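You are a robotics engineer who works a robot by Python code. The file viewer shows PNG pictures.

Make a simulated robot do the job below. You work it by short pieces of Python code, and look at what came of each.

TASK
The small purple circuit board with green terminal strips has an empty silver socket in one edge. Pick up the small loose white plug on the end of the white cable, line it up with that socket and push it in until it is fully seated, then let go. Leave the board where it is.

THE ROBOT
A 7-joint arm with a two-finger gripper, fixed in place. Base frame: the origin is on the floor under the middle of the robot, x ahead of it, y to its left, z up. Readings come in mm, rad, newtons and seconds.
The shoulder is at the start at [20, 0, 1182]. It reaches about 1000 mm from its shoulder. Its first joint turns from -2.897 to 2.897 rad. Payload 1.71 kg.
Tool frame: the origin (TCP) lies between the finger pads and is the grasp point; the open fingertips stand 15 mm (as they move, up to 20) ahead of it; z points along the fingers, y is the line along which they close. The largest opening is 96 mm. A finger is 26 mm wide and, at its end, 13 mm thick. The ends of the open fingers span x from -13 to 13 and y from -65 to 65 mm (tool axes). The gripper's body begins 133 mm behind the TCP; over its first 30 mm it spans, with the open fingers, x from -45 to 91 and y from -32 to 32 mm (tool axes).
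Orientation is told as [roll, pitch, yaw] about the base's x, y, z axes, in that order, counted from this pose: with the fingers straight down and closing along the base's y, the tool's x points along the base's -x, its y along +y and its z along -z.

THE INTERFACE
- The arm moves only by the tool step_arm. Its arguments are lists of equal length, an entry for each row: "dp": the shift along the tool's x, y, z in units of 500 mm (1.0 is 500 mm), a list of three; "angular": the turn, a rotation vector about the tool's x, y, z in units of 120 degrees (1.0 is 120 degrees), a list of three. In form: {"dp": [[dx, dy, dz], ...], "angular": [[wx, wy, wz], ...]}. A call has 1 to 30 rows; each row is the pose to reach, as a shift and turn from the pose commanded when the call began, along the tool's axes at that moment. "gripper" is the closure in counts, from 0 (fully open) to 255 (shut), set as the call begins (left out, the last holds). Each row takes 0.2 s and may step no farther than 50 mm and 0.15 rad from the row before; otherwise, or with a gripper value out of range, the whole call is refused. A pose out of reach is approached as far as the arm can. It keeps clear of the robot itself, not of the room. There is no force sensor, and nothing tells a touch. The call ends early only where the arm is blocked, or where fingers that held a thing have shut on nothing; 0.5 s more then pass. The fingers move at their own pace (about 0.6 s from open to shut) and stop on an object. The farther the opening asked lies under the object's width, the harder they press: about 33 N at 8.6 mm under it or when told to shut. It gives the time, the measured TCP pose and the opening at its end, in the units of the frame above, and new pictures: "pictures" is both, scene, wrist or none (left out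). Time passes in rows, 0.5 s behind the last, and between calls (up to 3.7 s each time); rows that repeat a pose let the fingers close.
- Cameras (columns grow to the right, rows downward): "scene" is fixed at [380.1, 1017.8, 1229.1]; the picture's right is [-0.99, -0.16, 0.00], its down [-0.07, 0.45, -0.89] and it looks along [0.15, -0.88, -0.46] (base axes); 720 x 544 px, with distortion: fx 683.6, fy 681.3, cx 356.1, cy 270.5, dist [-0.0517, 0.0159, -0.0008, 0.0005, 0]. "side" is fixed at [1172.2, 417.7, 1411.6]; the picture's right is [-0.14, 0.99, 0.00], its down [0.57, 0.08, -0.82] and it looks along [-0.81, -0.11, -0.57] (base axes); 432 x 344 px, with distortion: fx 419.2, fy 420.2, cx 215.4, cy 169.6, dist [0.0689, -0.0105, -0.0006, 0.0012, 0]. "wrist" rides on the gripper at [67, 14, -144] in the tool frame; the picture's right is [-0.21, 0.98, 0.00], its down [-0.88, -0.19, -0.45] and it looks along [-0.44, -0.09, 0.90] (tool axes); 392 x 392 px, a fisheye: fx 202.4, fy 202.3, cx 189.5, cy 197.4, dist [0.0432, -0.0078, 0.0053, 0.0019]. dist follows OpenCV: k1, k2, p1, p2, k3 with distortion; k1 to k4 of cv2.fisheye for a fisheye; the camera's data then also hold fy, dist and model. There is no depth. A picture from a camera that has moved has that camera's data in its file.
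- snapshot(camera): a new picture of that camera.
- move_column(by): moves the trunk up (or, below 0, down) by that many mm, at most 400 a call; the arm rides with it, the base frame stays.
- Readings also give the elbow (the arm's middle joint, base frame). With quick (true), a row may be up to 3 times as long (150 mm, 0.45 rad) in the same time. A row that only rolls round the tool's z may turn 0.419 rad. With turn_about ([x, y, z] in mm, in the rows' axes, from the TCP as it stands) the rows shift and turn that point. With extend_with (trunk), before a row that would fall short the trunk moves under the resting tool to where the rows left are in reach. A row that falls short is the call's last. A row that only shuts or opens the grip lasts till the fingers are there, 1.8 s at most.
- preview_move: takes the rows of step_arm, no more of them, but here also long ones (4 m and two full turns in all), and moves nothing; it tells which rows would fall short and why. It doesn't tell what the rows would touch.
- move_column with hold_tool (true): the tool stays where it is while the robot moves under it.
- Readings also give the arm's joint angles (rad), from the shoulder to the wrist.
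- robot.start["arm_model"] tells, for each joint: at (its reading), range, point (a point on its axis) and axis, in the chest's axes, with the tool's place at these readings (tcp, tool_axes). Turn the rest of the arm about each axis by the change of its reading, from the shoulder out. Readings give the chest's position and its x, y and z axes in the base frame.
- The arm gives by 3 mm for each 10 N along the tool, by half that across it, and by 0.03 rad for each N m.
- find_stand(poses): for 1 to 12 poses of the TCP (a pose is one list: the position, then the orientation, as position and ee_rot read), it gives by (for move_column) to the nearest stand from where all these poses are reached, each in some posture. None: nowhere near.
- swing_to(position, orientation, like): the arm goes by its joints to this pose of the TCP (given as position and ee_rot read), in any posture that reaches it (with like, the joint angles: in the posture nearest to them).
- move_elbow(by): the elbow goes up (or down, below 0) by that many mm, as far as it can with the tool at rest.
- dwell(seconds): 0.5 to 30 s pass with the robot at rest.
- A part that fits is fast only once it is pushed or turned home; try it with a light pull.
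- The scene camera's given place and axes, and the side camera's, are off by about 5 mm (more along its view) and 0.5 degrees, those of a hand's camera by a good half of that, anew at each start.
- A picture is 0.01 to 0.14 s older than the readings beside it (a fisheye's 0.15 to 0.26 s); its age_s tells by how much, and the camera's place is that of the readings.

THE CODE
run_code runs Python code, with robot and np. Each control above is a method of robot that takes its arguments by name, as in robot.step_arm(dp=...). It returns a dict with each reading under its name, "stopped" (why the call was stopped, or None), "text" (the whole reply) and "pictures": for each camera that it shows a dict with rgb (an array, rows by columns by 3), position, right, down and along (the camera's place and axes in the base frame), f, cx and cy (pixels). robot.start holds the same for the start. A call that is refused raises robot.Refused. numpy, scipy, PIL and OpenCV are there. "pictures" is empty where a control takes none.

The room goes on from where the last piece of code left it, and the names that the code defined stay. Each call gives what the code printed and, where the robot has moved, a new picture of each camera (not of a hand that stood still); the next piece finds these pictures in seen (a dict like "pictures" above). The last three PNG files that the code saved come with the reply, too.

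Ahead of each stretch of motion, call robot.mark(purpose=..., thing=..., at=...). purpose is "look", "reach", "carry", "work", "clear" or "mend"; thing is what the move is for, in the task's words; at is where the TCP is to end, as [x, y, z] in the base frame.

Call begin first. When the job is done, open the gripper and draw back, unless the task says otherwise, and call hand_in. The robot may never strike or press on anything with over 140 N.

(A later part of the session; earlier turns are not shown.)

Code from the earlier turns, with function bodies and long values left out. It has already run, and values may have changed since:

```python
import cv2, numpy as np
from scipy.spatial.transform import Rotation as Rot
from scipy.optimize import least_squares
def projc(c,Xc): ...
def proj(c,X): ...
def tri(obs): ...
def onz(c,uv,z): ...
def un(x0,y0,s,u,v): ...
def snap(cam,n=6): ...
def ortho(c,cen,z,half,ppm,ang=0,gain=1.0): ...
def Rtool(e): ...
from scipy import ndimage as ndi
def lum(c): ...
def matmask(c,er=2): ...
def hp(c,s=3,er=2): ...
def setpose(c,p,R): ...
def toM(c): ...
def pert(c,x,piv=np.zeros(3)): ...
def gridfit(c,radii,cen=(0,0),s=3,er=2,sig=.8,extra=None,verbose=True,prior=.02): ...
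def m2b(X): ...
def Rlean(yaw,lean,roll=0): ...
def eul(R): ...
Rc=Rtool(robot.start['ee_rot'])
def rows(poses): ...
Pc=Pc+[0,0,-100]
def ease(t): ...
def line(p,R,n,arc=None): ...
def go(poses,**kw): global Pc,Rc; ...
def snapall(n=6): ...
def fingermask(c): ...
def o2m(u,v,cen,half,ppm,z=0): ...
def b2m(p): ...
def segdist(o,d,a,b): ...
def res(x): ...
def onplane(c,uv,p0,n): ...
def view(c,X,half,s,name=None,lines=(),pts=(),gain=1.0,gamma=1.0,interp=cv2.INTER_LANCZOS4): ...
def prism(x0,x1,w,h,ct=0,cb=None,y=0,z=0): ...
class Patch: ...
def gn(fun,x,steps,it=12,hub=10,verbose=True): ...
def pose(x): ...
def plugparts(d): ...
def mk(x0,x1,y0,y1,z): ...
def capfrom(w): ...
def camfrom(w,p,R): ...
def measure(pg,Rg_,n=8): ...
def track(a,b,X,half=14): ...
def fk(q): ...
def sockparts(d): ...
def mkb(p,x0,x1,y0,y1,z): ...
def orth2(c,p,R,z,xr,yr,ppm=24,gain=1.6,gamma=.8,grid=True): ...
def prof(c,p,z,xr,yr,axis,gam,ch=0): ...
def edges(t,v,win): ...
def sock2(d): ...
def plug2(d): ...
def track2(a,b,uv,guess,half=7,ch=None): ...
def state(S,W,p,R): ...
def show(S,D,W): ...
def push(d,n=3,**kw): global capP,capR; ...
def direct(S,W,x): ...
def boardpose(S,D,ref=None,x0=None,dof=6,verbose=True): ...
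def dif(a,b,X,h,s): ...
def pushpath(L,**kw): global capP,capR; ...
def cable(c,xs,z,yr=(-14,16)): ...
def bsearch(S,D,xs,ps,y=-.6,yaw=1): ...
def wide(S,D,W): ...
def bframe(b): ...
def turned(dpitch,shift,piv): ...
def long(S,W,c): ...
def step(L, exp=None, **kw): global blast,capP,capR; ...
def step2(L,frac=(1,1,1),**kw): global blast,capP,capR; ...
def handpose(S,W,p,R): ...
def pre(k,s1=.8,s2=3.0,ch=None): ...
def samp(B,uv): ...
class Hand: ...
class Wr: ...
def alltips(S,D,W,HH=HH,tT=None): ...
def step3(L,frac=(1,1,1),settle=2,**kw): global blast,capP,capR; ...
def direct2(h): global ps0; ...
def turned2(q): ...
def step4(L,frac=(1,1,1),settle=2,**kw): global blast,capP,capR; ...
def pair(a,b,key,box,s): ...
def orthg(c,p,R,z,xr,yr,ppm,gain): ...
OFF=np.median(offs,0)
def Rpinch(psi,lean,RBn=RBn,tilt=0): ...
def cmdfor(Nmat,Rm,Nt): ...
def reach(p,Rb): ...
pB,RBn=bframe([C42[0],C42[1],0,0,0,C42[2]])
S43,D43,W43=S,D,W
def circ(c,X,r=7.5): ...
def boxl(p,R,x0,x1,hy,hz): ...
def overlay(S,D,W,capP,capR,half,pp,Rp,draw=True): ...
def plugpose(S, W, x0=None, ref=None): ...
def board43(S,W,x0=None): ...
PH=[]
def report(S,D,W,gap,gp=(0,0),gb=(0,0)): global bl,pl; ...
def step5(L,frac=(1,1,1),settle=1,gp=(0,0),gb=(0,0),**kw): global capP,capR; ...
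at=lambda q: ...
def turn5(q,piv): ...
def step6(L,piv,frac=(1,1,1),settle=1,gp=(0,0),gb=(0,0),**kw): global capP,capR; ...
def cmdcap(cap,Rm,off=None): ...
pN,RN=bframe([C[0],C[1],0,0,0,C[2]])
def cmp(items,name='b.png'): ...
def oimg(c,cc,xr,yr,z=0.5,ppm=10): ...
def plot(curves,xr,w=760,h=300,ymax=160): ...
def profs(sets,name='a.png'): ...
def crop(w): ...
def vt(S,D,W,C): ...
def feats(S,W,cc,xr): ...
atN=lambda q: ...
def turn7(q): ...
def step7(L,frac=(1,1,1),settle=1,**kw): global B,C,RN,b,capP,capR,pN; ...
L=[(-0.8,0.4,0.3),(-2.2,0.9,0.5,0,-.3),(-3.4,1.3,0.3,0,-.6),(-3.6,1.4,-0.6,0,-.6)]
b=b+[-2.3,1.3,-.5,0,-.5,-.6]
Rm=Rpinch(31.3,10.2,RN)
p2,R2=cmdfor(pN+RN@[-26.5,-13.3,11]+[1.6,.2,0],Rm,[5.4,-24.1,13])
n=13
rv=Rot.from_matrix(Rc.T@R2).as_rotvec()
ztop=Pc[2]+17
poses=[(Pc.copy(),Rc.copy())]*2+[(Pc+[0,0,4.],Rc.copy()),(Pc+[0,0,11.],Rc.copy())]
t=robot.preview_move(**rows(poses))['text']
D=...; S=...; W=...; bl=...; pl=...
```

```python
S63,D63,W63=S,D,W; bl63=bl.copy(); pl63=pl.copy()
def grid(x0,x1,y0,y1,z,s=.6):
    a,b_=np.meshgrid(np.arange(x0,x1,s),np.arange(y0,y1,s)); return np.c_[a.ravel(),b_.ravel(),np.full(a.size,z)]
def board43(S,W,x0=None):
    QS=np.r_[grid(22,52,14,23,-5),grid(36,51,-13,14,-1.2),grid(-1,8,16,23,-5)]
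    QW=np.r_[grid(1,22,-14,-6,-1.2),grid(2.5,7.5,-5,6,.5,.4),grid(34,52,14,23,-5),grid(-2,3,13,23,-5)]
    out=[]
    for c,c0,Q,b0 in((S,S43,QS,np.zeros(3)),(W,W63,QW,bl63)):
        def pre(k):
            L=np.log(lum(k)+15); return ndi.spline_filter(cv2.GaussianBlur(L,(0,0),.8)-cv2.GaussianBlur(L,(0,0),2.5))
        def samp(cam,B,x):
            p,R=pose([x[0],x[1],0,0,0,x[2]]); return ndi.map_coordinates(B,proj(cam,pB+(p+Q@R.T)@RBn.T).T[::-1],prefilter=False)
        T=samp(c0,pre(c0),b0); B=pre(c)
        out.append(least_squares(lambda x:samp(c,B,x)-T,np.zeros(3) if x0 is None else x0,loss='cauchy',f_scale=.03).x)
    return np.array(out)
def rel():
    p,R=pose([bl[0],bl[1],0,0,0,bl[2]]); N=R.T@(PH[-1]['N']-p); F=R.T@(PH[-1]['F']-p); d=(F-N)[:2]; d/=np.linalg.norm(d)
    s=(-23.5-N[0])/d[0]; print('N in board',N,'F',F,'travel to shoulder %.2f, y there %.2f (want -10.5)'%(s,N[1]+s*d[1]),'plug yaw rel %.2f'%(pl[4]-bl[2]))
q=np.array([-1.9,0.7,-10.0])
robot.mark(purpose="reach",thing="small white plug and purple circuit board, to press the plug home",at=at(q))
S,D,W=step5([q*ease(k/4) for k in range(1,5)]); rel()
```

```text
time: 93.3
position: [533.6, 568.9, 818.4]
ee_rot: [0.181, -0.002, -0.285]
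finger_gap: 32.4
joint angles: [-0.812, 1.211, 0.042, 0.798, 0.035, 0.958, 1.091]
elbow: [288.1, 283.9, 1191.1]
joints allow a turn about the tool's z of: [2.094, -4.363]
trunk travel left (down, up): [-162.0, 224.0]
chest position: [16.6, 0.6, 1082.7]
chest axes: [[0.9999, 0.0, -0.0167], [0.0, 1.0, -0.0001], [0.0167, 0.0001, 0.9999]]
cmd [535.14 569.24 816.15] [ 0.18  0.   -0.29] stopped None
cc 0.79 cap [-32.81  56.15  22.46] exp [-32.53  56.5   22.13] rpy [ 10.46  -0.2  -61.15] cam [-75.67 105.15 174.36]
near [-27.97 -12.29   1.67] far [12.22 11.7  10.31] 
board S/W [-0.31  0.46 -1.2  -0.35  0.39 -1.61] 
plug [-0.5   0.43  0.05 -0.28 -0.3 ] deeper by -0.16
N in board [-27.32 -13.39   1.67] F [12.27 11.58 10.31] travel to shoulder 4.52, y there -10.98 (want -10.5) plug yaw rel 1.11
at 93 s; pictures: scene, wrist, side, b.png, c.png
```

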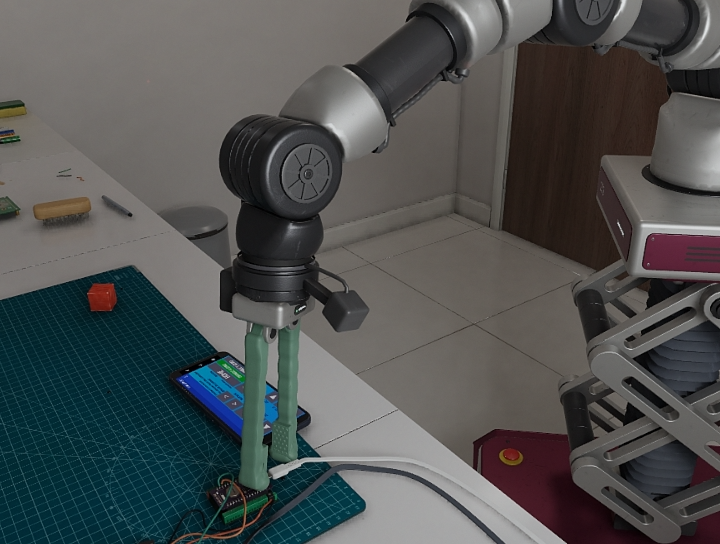

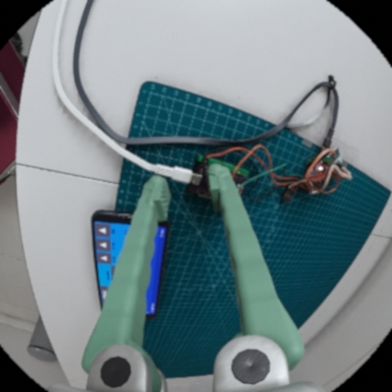

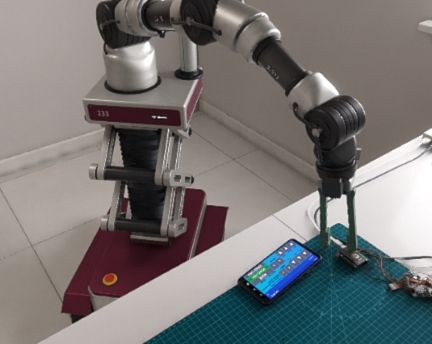

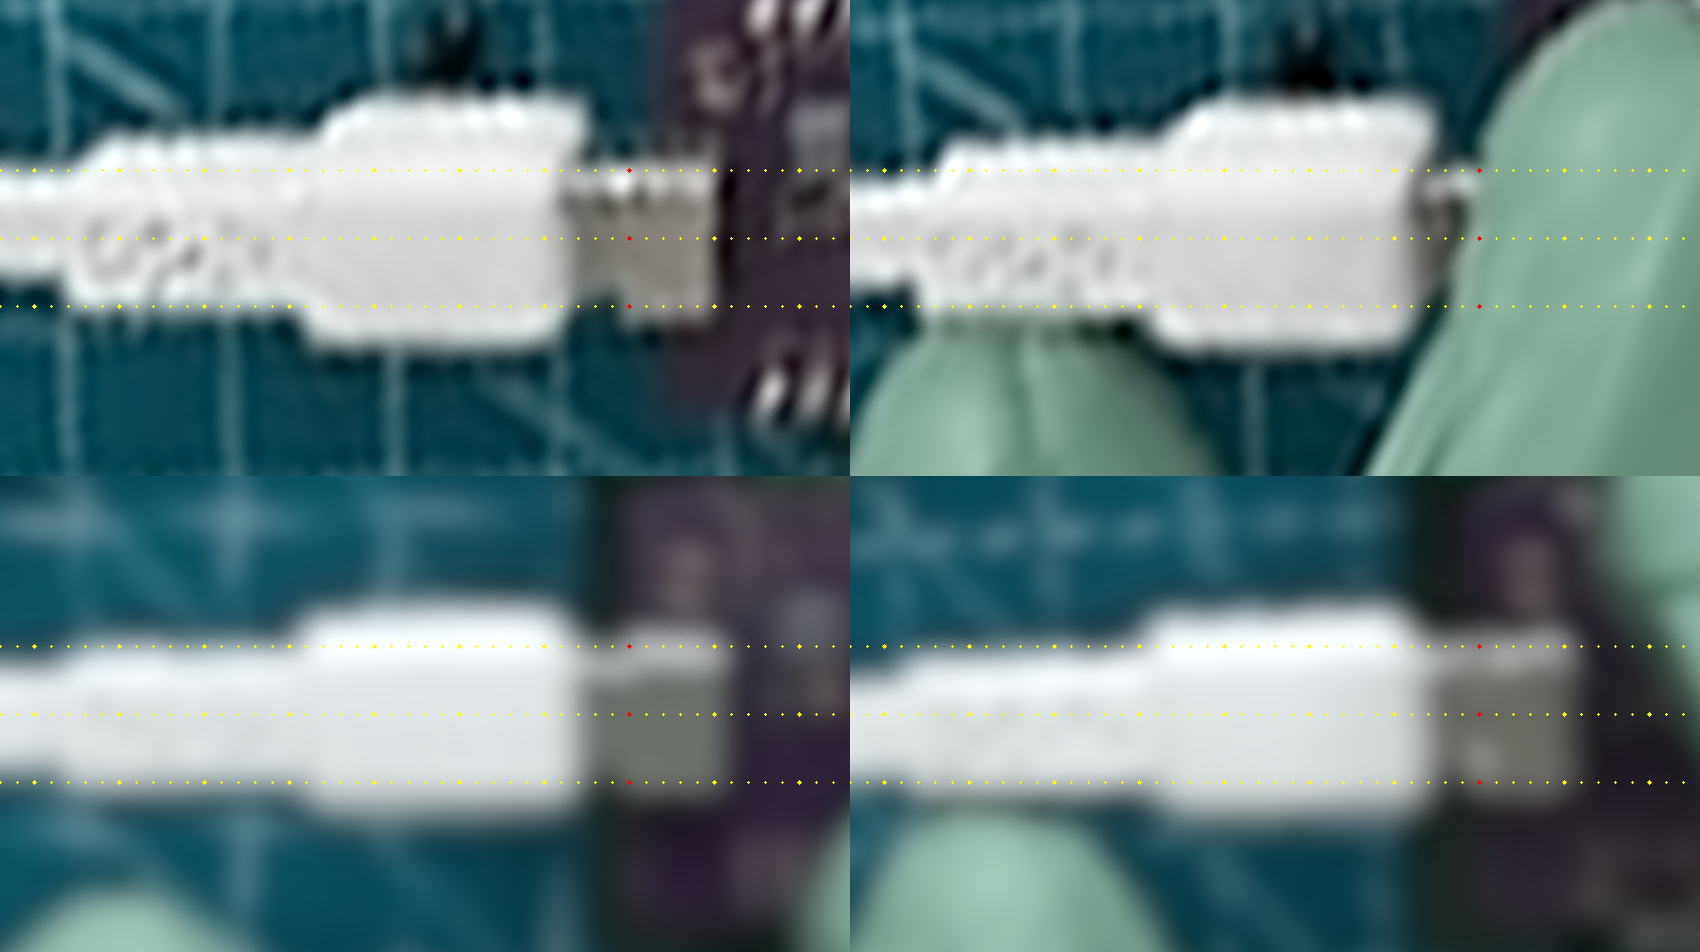

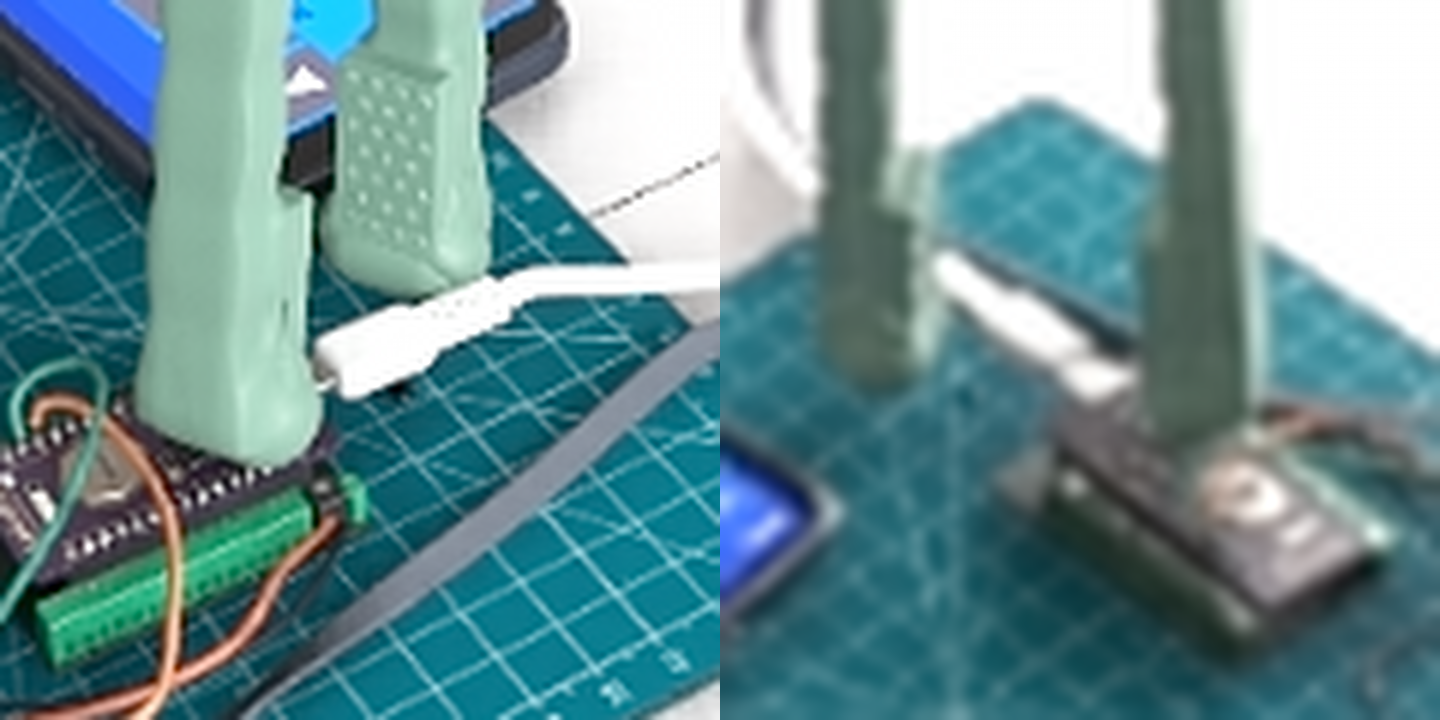

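```python
L=[(0.85,1.0,-0.3),(0.85,1.0,-1.2),(0.85,1.0,-3.0),(0.9,1.0,-5.5),(1.0,1.0,-8.0)]
robot.mark(purpose="work",thing="purple circuit board, held down while the plug is pressed home",at=at(L[-1]))
S,D,W=step5(L,frac=(.85,1,.3)); rel()
```

```text
time: 94.8
position: [533.9, 569.8, 816.0]
ee_rot: [0.193, -0.002, -0.287]
finger_gap: 32.4
joint angles: [-0.812, 1.216, 0.044, 0.798, 0.037, 0.946, 1.089]
elbow: [285.9, 285.8, 1188.5]
joints allow a turn about the tool's z of: [2.094, -4.363]
trunk travel left (down, up): [-162.0, 224.0]
chest position: [17.8, 0.2, 1082.9]
chest axes: [[0.9999, 0.0, -0.016], [0.0, 1.0, 0.0006], [0.016, -0.0006, 0.9999]]
cmd [535.18 570.65 808.15] [ 0.18  0.   -0.29] stopped None
cc 0.795 cap [-31.98  57.76  20.04] exp [-31.93  57.13  20.06] rpy [ 10.95  -0.26 -61.14] cam [-76.08 106.27 171.74]
near [-27.16 -10.65  -0.96] far [12.96 13.32  8.08] 
board S/W [-0.11  0.62 -1.23 -0.13  0.44 -1.54] 
plug [-0.31  0.51 -0.   -0.14 -0.45] deeper by -0.19
N in board [-26.76 -11.83  -0.96] F [12.77 13.1   8.08] travel to shoulder 3.85, y there -9.78 (want -10.5) plug yaw rel 0.94
at 95 s; pictures: scene, wrist, side, b.png, c.png
```

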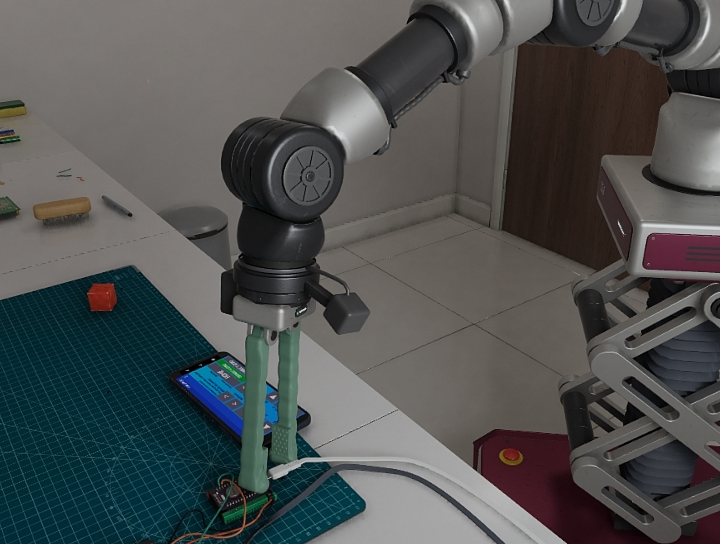

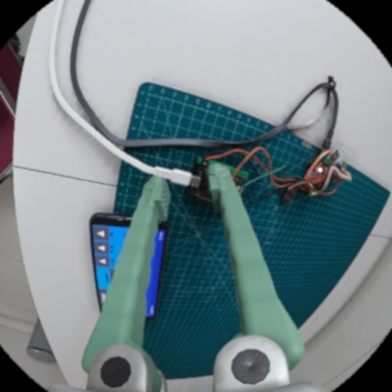

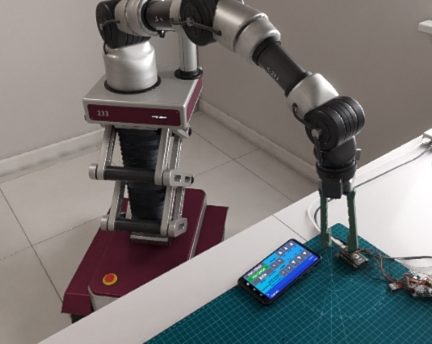

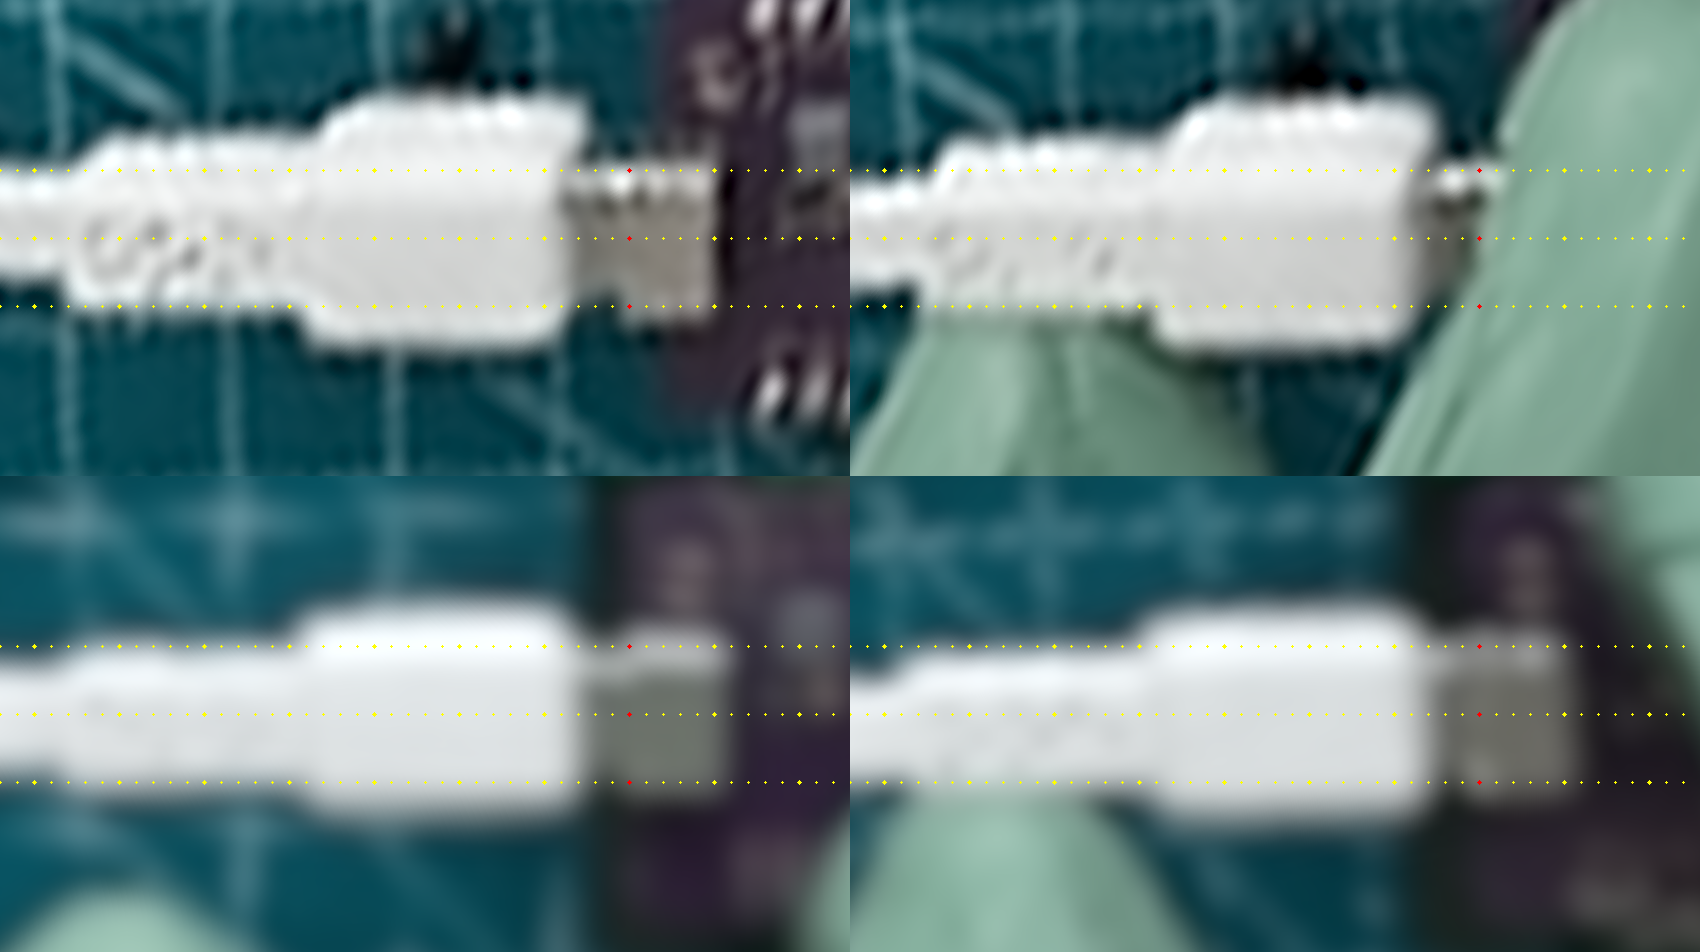

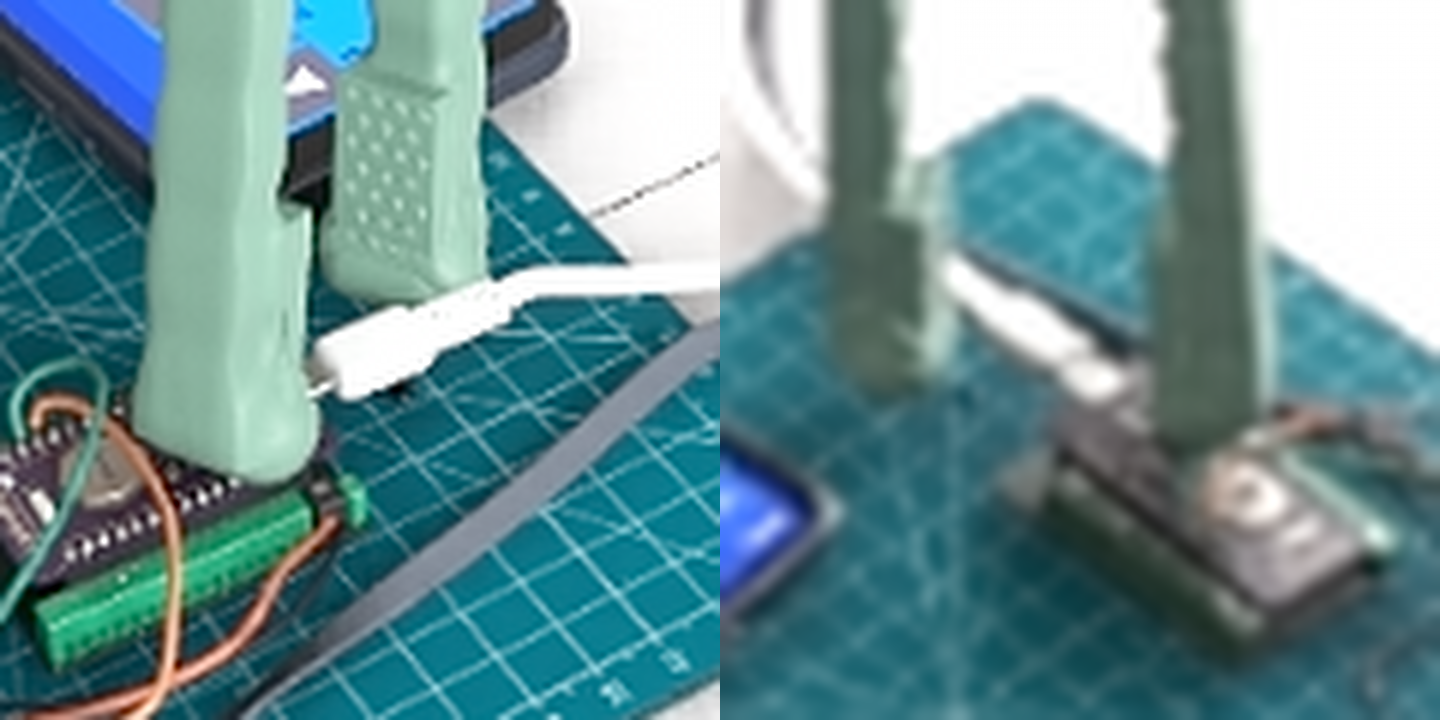

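```python
dd=np.array([np.cos(np.radians(31)),np.sin(np.radians(31)),0])
piv=(13.9,11.7,0.8)
L=[(*(dd*1.4)[:2],-0.5,0,.3),(*(dd*1.9)[:2],-0.8,0,.5)]
robot.mark(purpose="work",thing="small white plug, pressed home into the silver socket",at=[float(v) for v in turn5(L[-1],piv)[0]])
pl[4]-=3
S,D,W=step6(L,piv,frac=(1,1,0),settle=1,gripper=178,gp=(.4,0)); rel()
```

```text
time: 95.5
position: [535.3, 571.1, 817.3]
ee_rot: [0.193, -0.003, -0.278]
finger_gap: 29.6
joint angles: [-0.81, 1.223, 0.047, 0.782, 0.037, 0.953, 1.08]
elbow: [286.9, 283.2, 1182.8]
joints allow a turn about the tool's z of: [2.094, -4.363]
trunk travel left (down, up): [-162.0, 224.0]
chest position: [17.7, 0.1, 1082.9]
chest axes: [[0.9999, 0.0, -0.0159], [0.0, 1.0, 0.0008], [0.0159, -0.0008, 0.9999]]
cmd [535.93 572.45 807.35] [ 0.18  0.   -0.28] stopped None
cc 0.791 cap [-30.52  58.43  20.25] exp [-30.19  58.52  20.04] rpy [ 10.98   0.01 -61.11] cam [-74.36 106.24 172.24]
near [-24.55  -9.22  -0.47] far [13.21 13.32  8.06] 
board S/W [ 0.07  0.71 -1.28  0.    0.65 -1.56] 
plug [-0.04  0.55  0.04  0.82 -3.21] deeper by -0.08
N in board [-24.34 -10.5   -0.47] F [12.86 12.97  8.06] travel to shoulder 0.99, y there -9.97 (want -10.5) plug yaw rel -1.80
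at 96 s; pictures: scene, wrist, side, b.png, c.png
```

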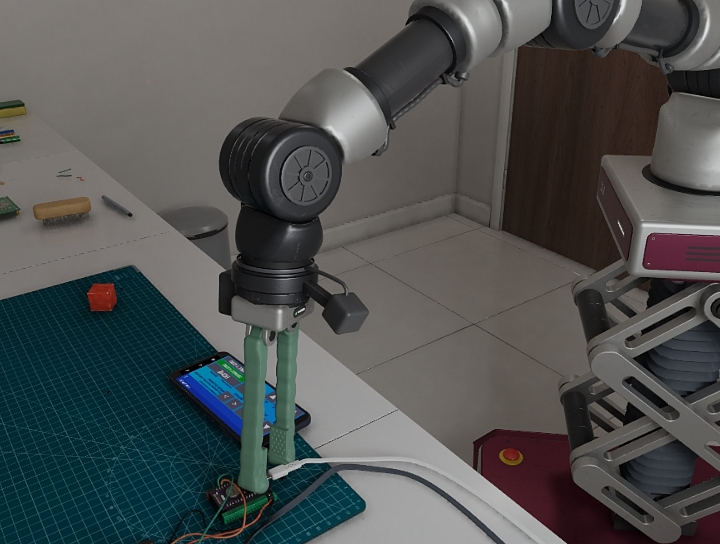

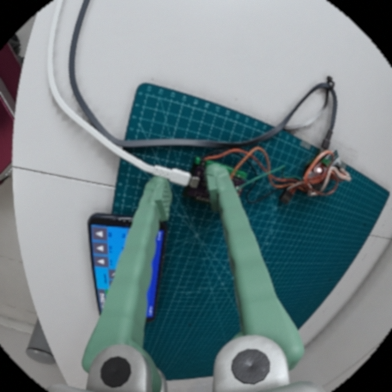

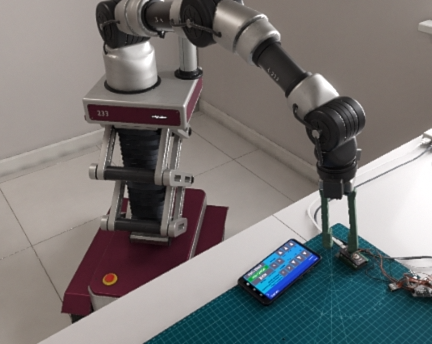

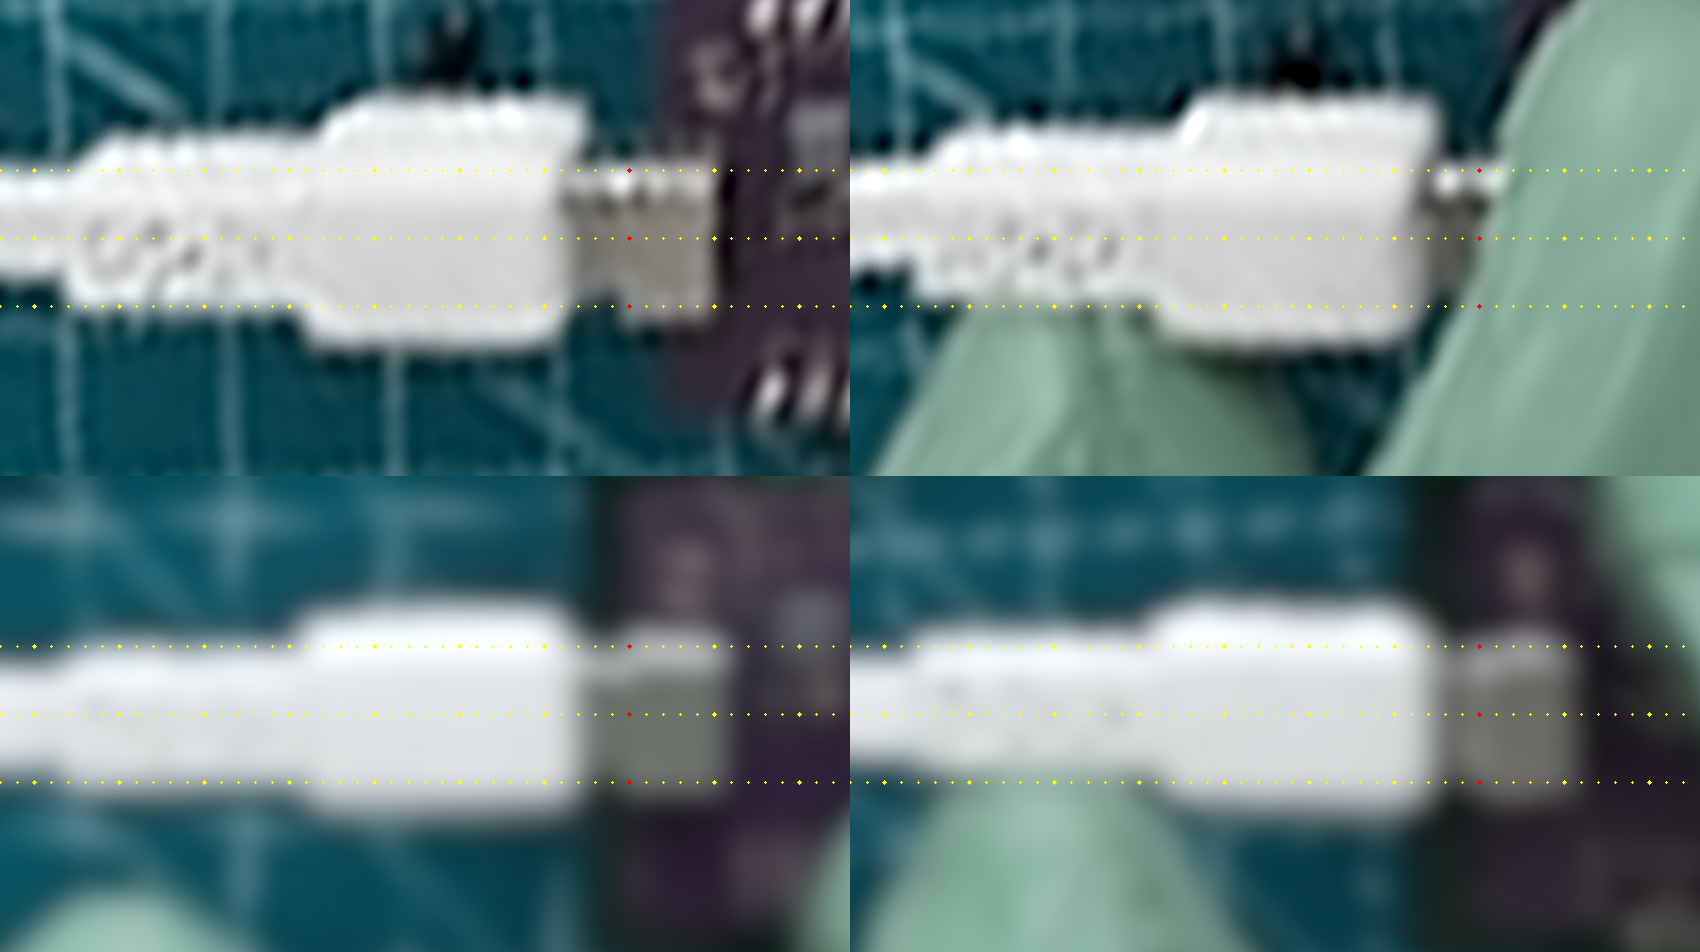

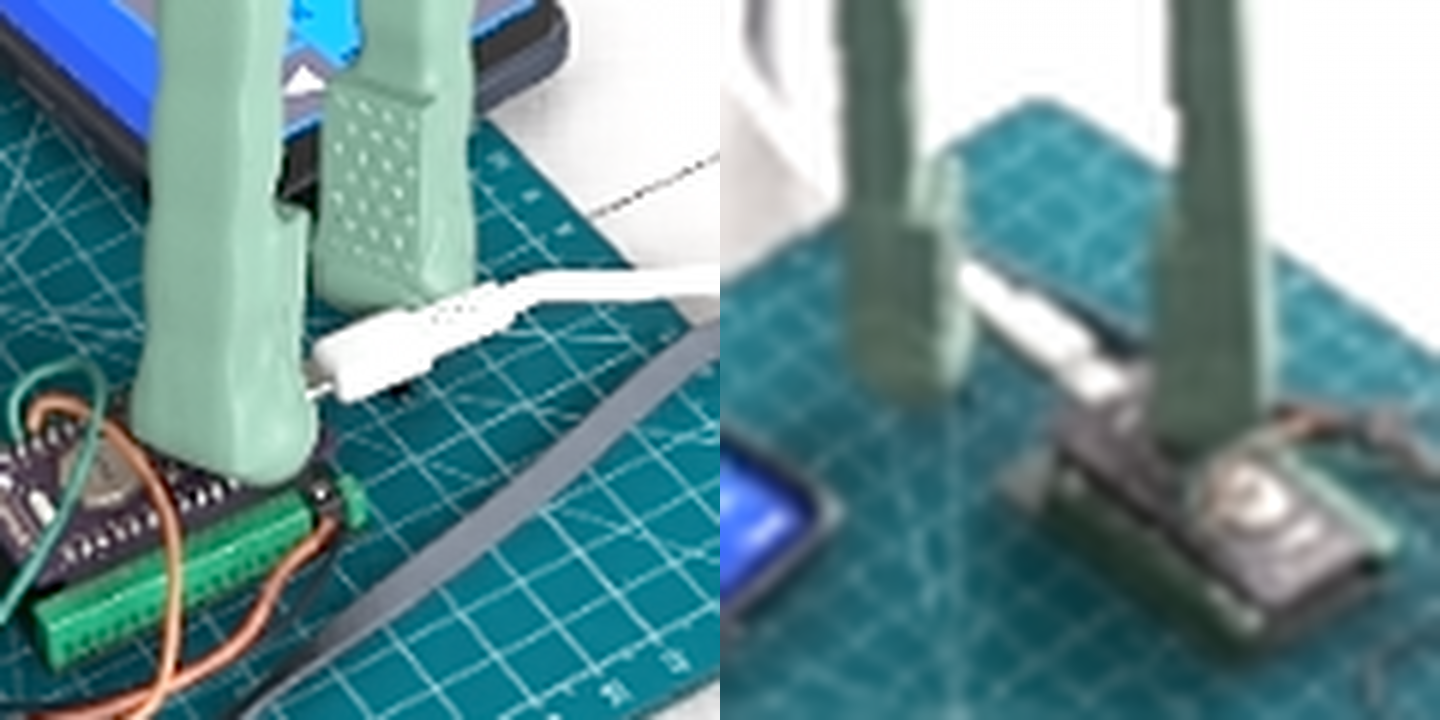

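```python
L=[(*(dd*0.9)[:2],-0.6,0,.3),(*(dd*1.3)[:2],-0.9,0,.5)]
robot.mark(purpose="work",thing="small white plug, pressed home into the silver socket",at=[float(v) for v in turn5(L[-1],piv)[0]])
pl[4]-=1
S,D,W=step6(L,piv,frac=(1,1,0),settle=1,gripper=190,gp=(.8,0)); rel()
```

```text
time: 96.2
position: [534.4, 573.7, 817.9]
ee_rot: [0.19, -0.005, -0.267]
finger_gap: 27.3
joint angles: [-0.812, 1.234, 0.047, 0.757, 0.033, 0.969, 1.073]
elbow: [290.5, 284.8, 1183.3]
joints allow a turn about the tool's z of: [2.094, -4.363]
trunk travel left (down, up): [-162.0, 224.0]
chest position: [17.4, -0.0, 1082.9]
chest axes: [[0.9999, 0.0, -0.0156], [0.0, 1.0, 0.0008], [0.0156, -0.0008, 0.9999]]
cmd [536.5  573.67 806.45] [ 0.18  0.   -0.27] stopped None
cc 0.796 cap [-28.81  59.03  20.4 ] exp [-29.27  58.91  20.25] rpy [ 11.2    0.09 -60.6 ] cam [-73.49 105.98 172.42]
near [-21.83  -8.15  -0.16] far [13.78 13.53  8.09] 
board S/W [ 0.96  1.43 -2.37  0.65  1.15 -2.76] 
plug [ 1.94  1.02 -0.01 -0.22 -4.23] deeper by 1.13
N in board [-22.19 -10.45  -0.16] F [12.42 12.8   8.09] travel to shoulder -1.58, y there -11.33 (want -10.5) plug yaw rel -1.67
at 96 s; pictures: scene, wrist, side, b.png, c.png
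```

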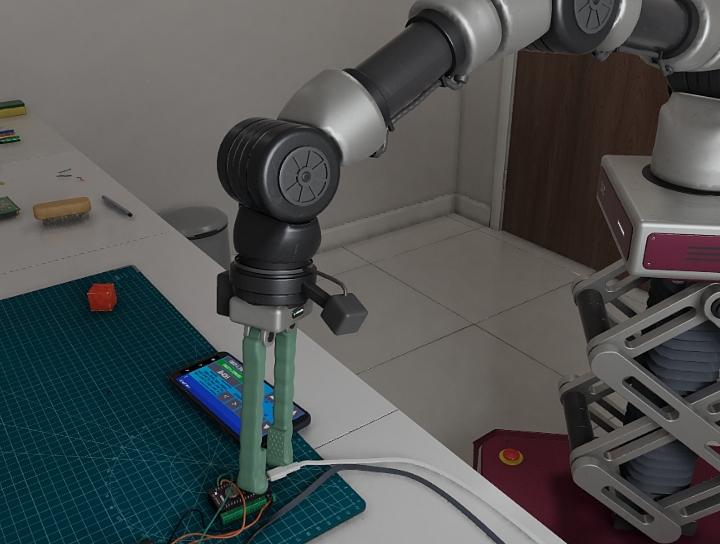

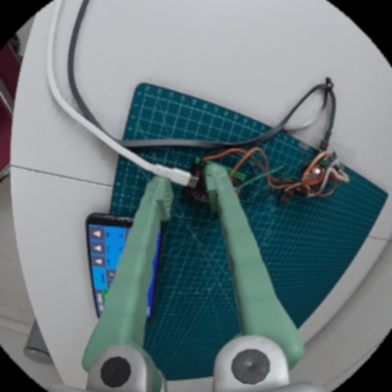

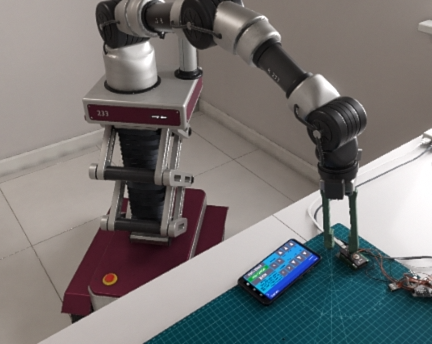

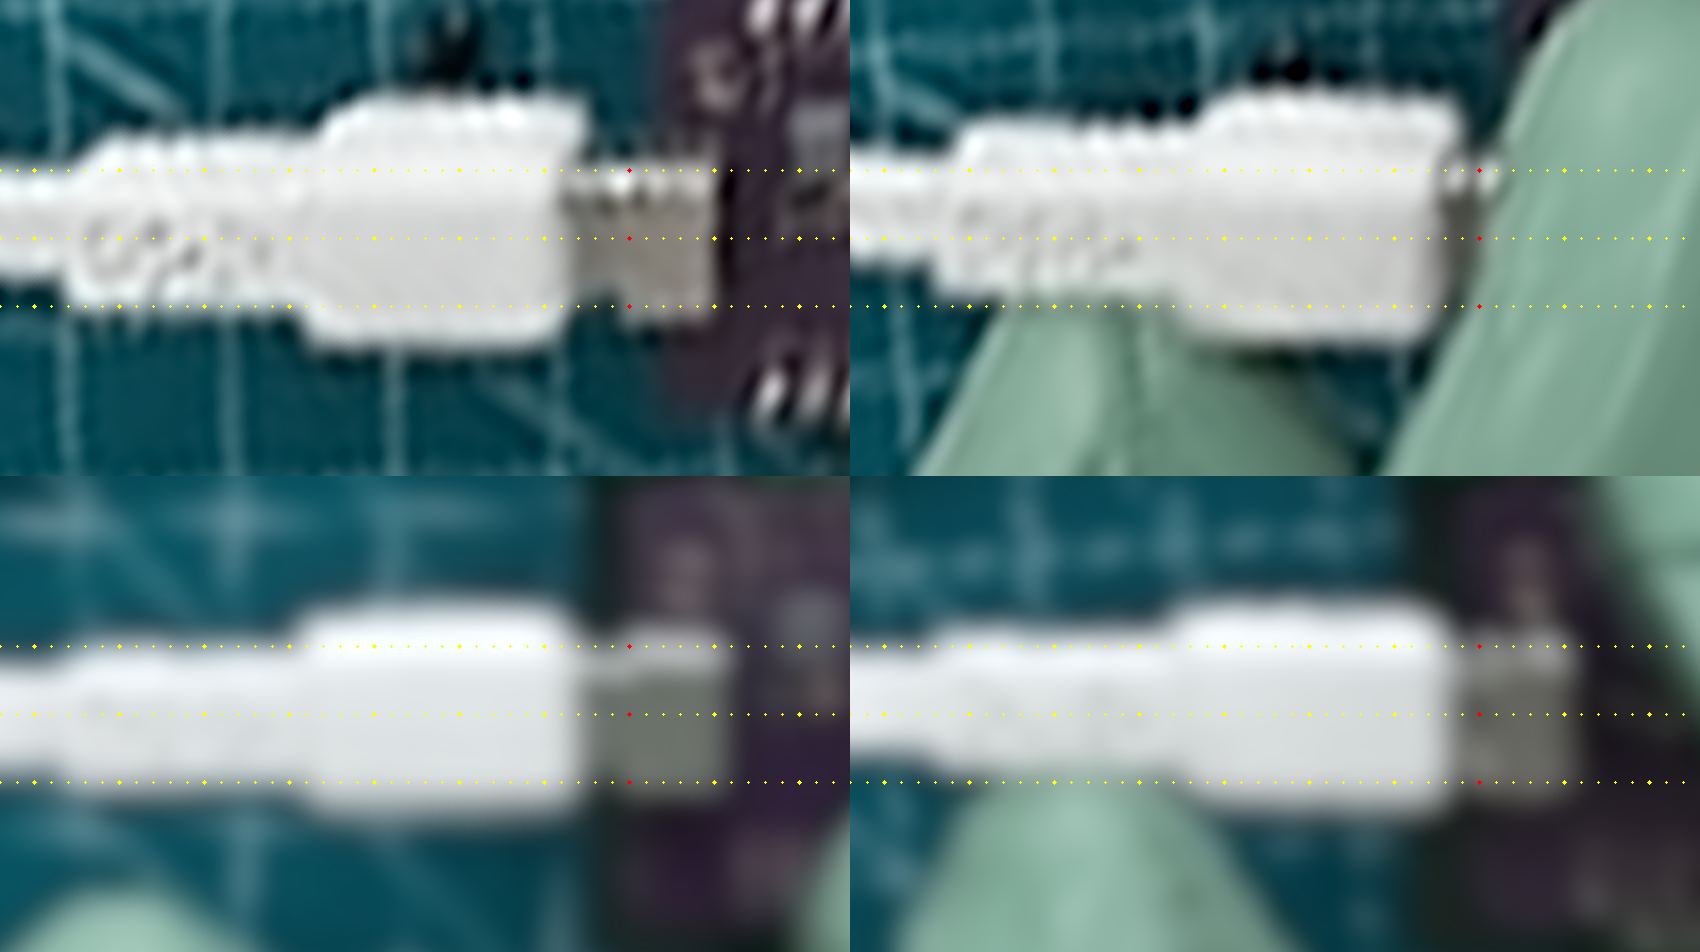

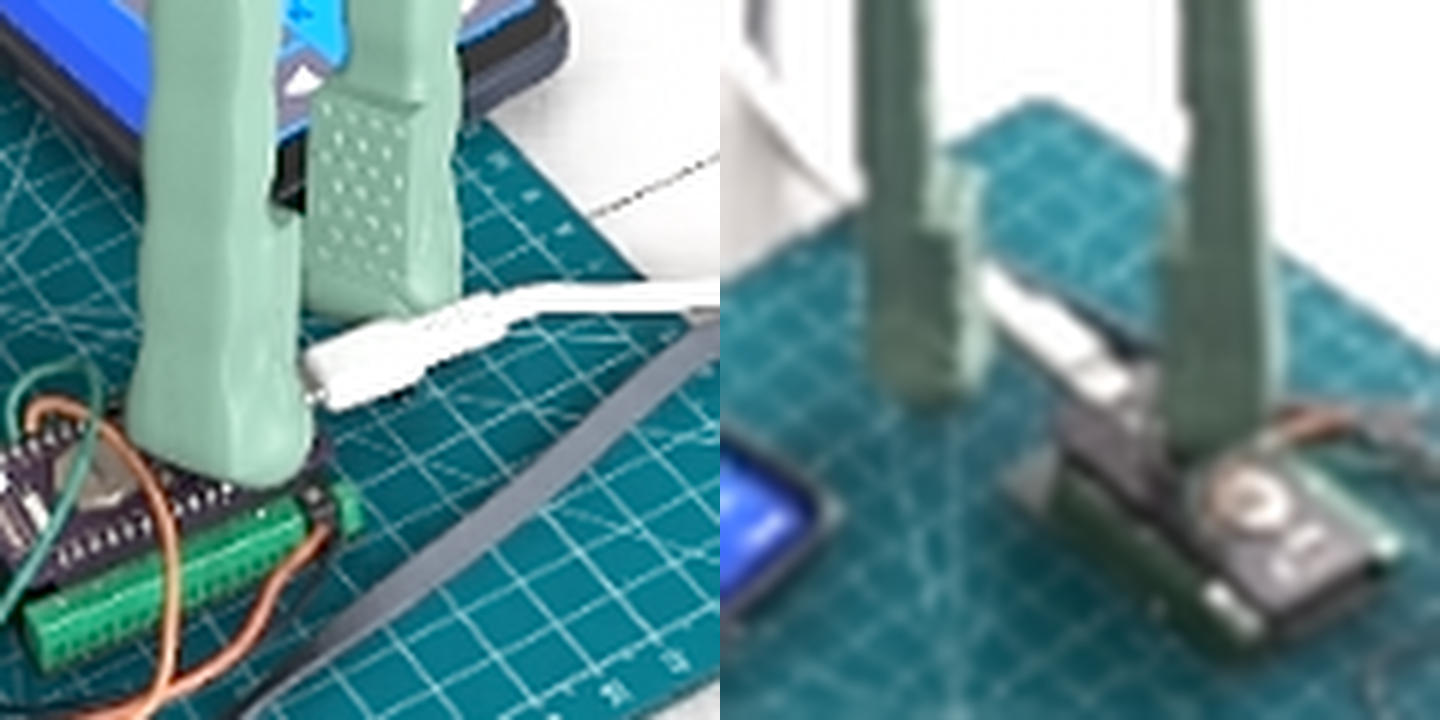

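```python
piv=(14.7,12.0,0.8)
L=[(*(dd*0.2)[:2],-1.5,0,.1),(*(dd*0.3)[:2],-1.8,0,.2)]
robot.mark(purpose="work",thing="small white plug, pressed home into the silver socket",at=[float(v) for v in turn5(L[-1],piv)[0]])
S,D,W=step6(L,piv,frac=(1,1,0),settle=1,gripper=199,gp=(.5,0)); rel()
```

```text
time: 96.9
position: [535.4, 574.3, 818.6]
ee_rot: [0.197, -0.001, -0.266]
finger_gap: 22.7
joint angles: [-0.81, 1.237, 0.051, 0.749, 0.035, 0.97, 1.07]
elbow: [290.4, 287.5, 1177.1]
joints allow a turn about the tool's z of: [2.094, -4.363]
trunk travel left (down, up): [-162.0, 224.0]
chest position: [17.5, -0.1, 1082.9]
chest axes: [[0.9999, 0.0, -0.0157], [0.0, 1.0, 0.0009], [0.0157, -0.0009, 0.9999]]
cmd [536.66 573.95 804.65] [ 0.18  0.   -0.26] stopped None
cc 0.793 cap [-26.79  59.73  20.79] exp [-28.5   59.12  20.4 ] rpy [ 11.3   -0.17 -59.94] cam [-72.57 106.62 172.51]
near [-17.83  -6.43   0.61] far [13.67 13.29  8.04] 
board S/W [ 0.75  3.15 -7.79  0.75  3.34 -8.42] 
plug [ 1.82  3.26  0.01  0.27 -8.66] deeper by 1.07
N in board [-17.03 -12.2    0.61] F [11.38 11.76  8.04] travel to shoulder -8.46, y there -17.66 (want -10.5) plug yaw rel -0.55
at 97 s; pictures: scene, wrist, side, b.png, c.png
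```

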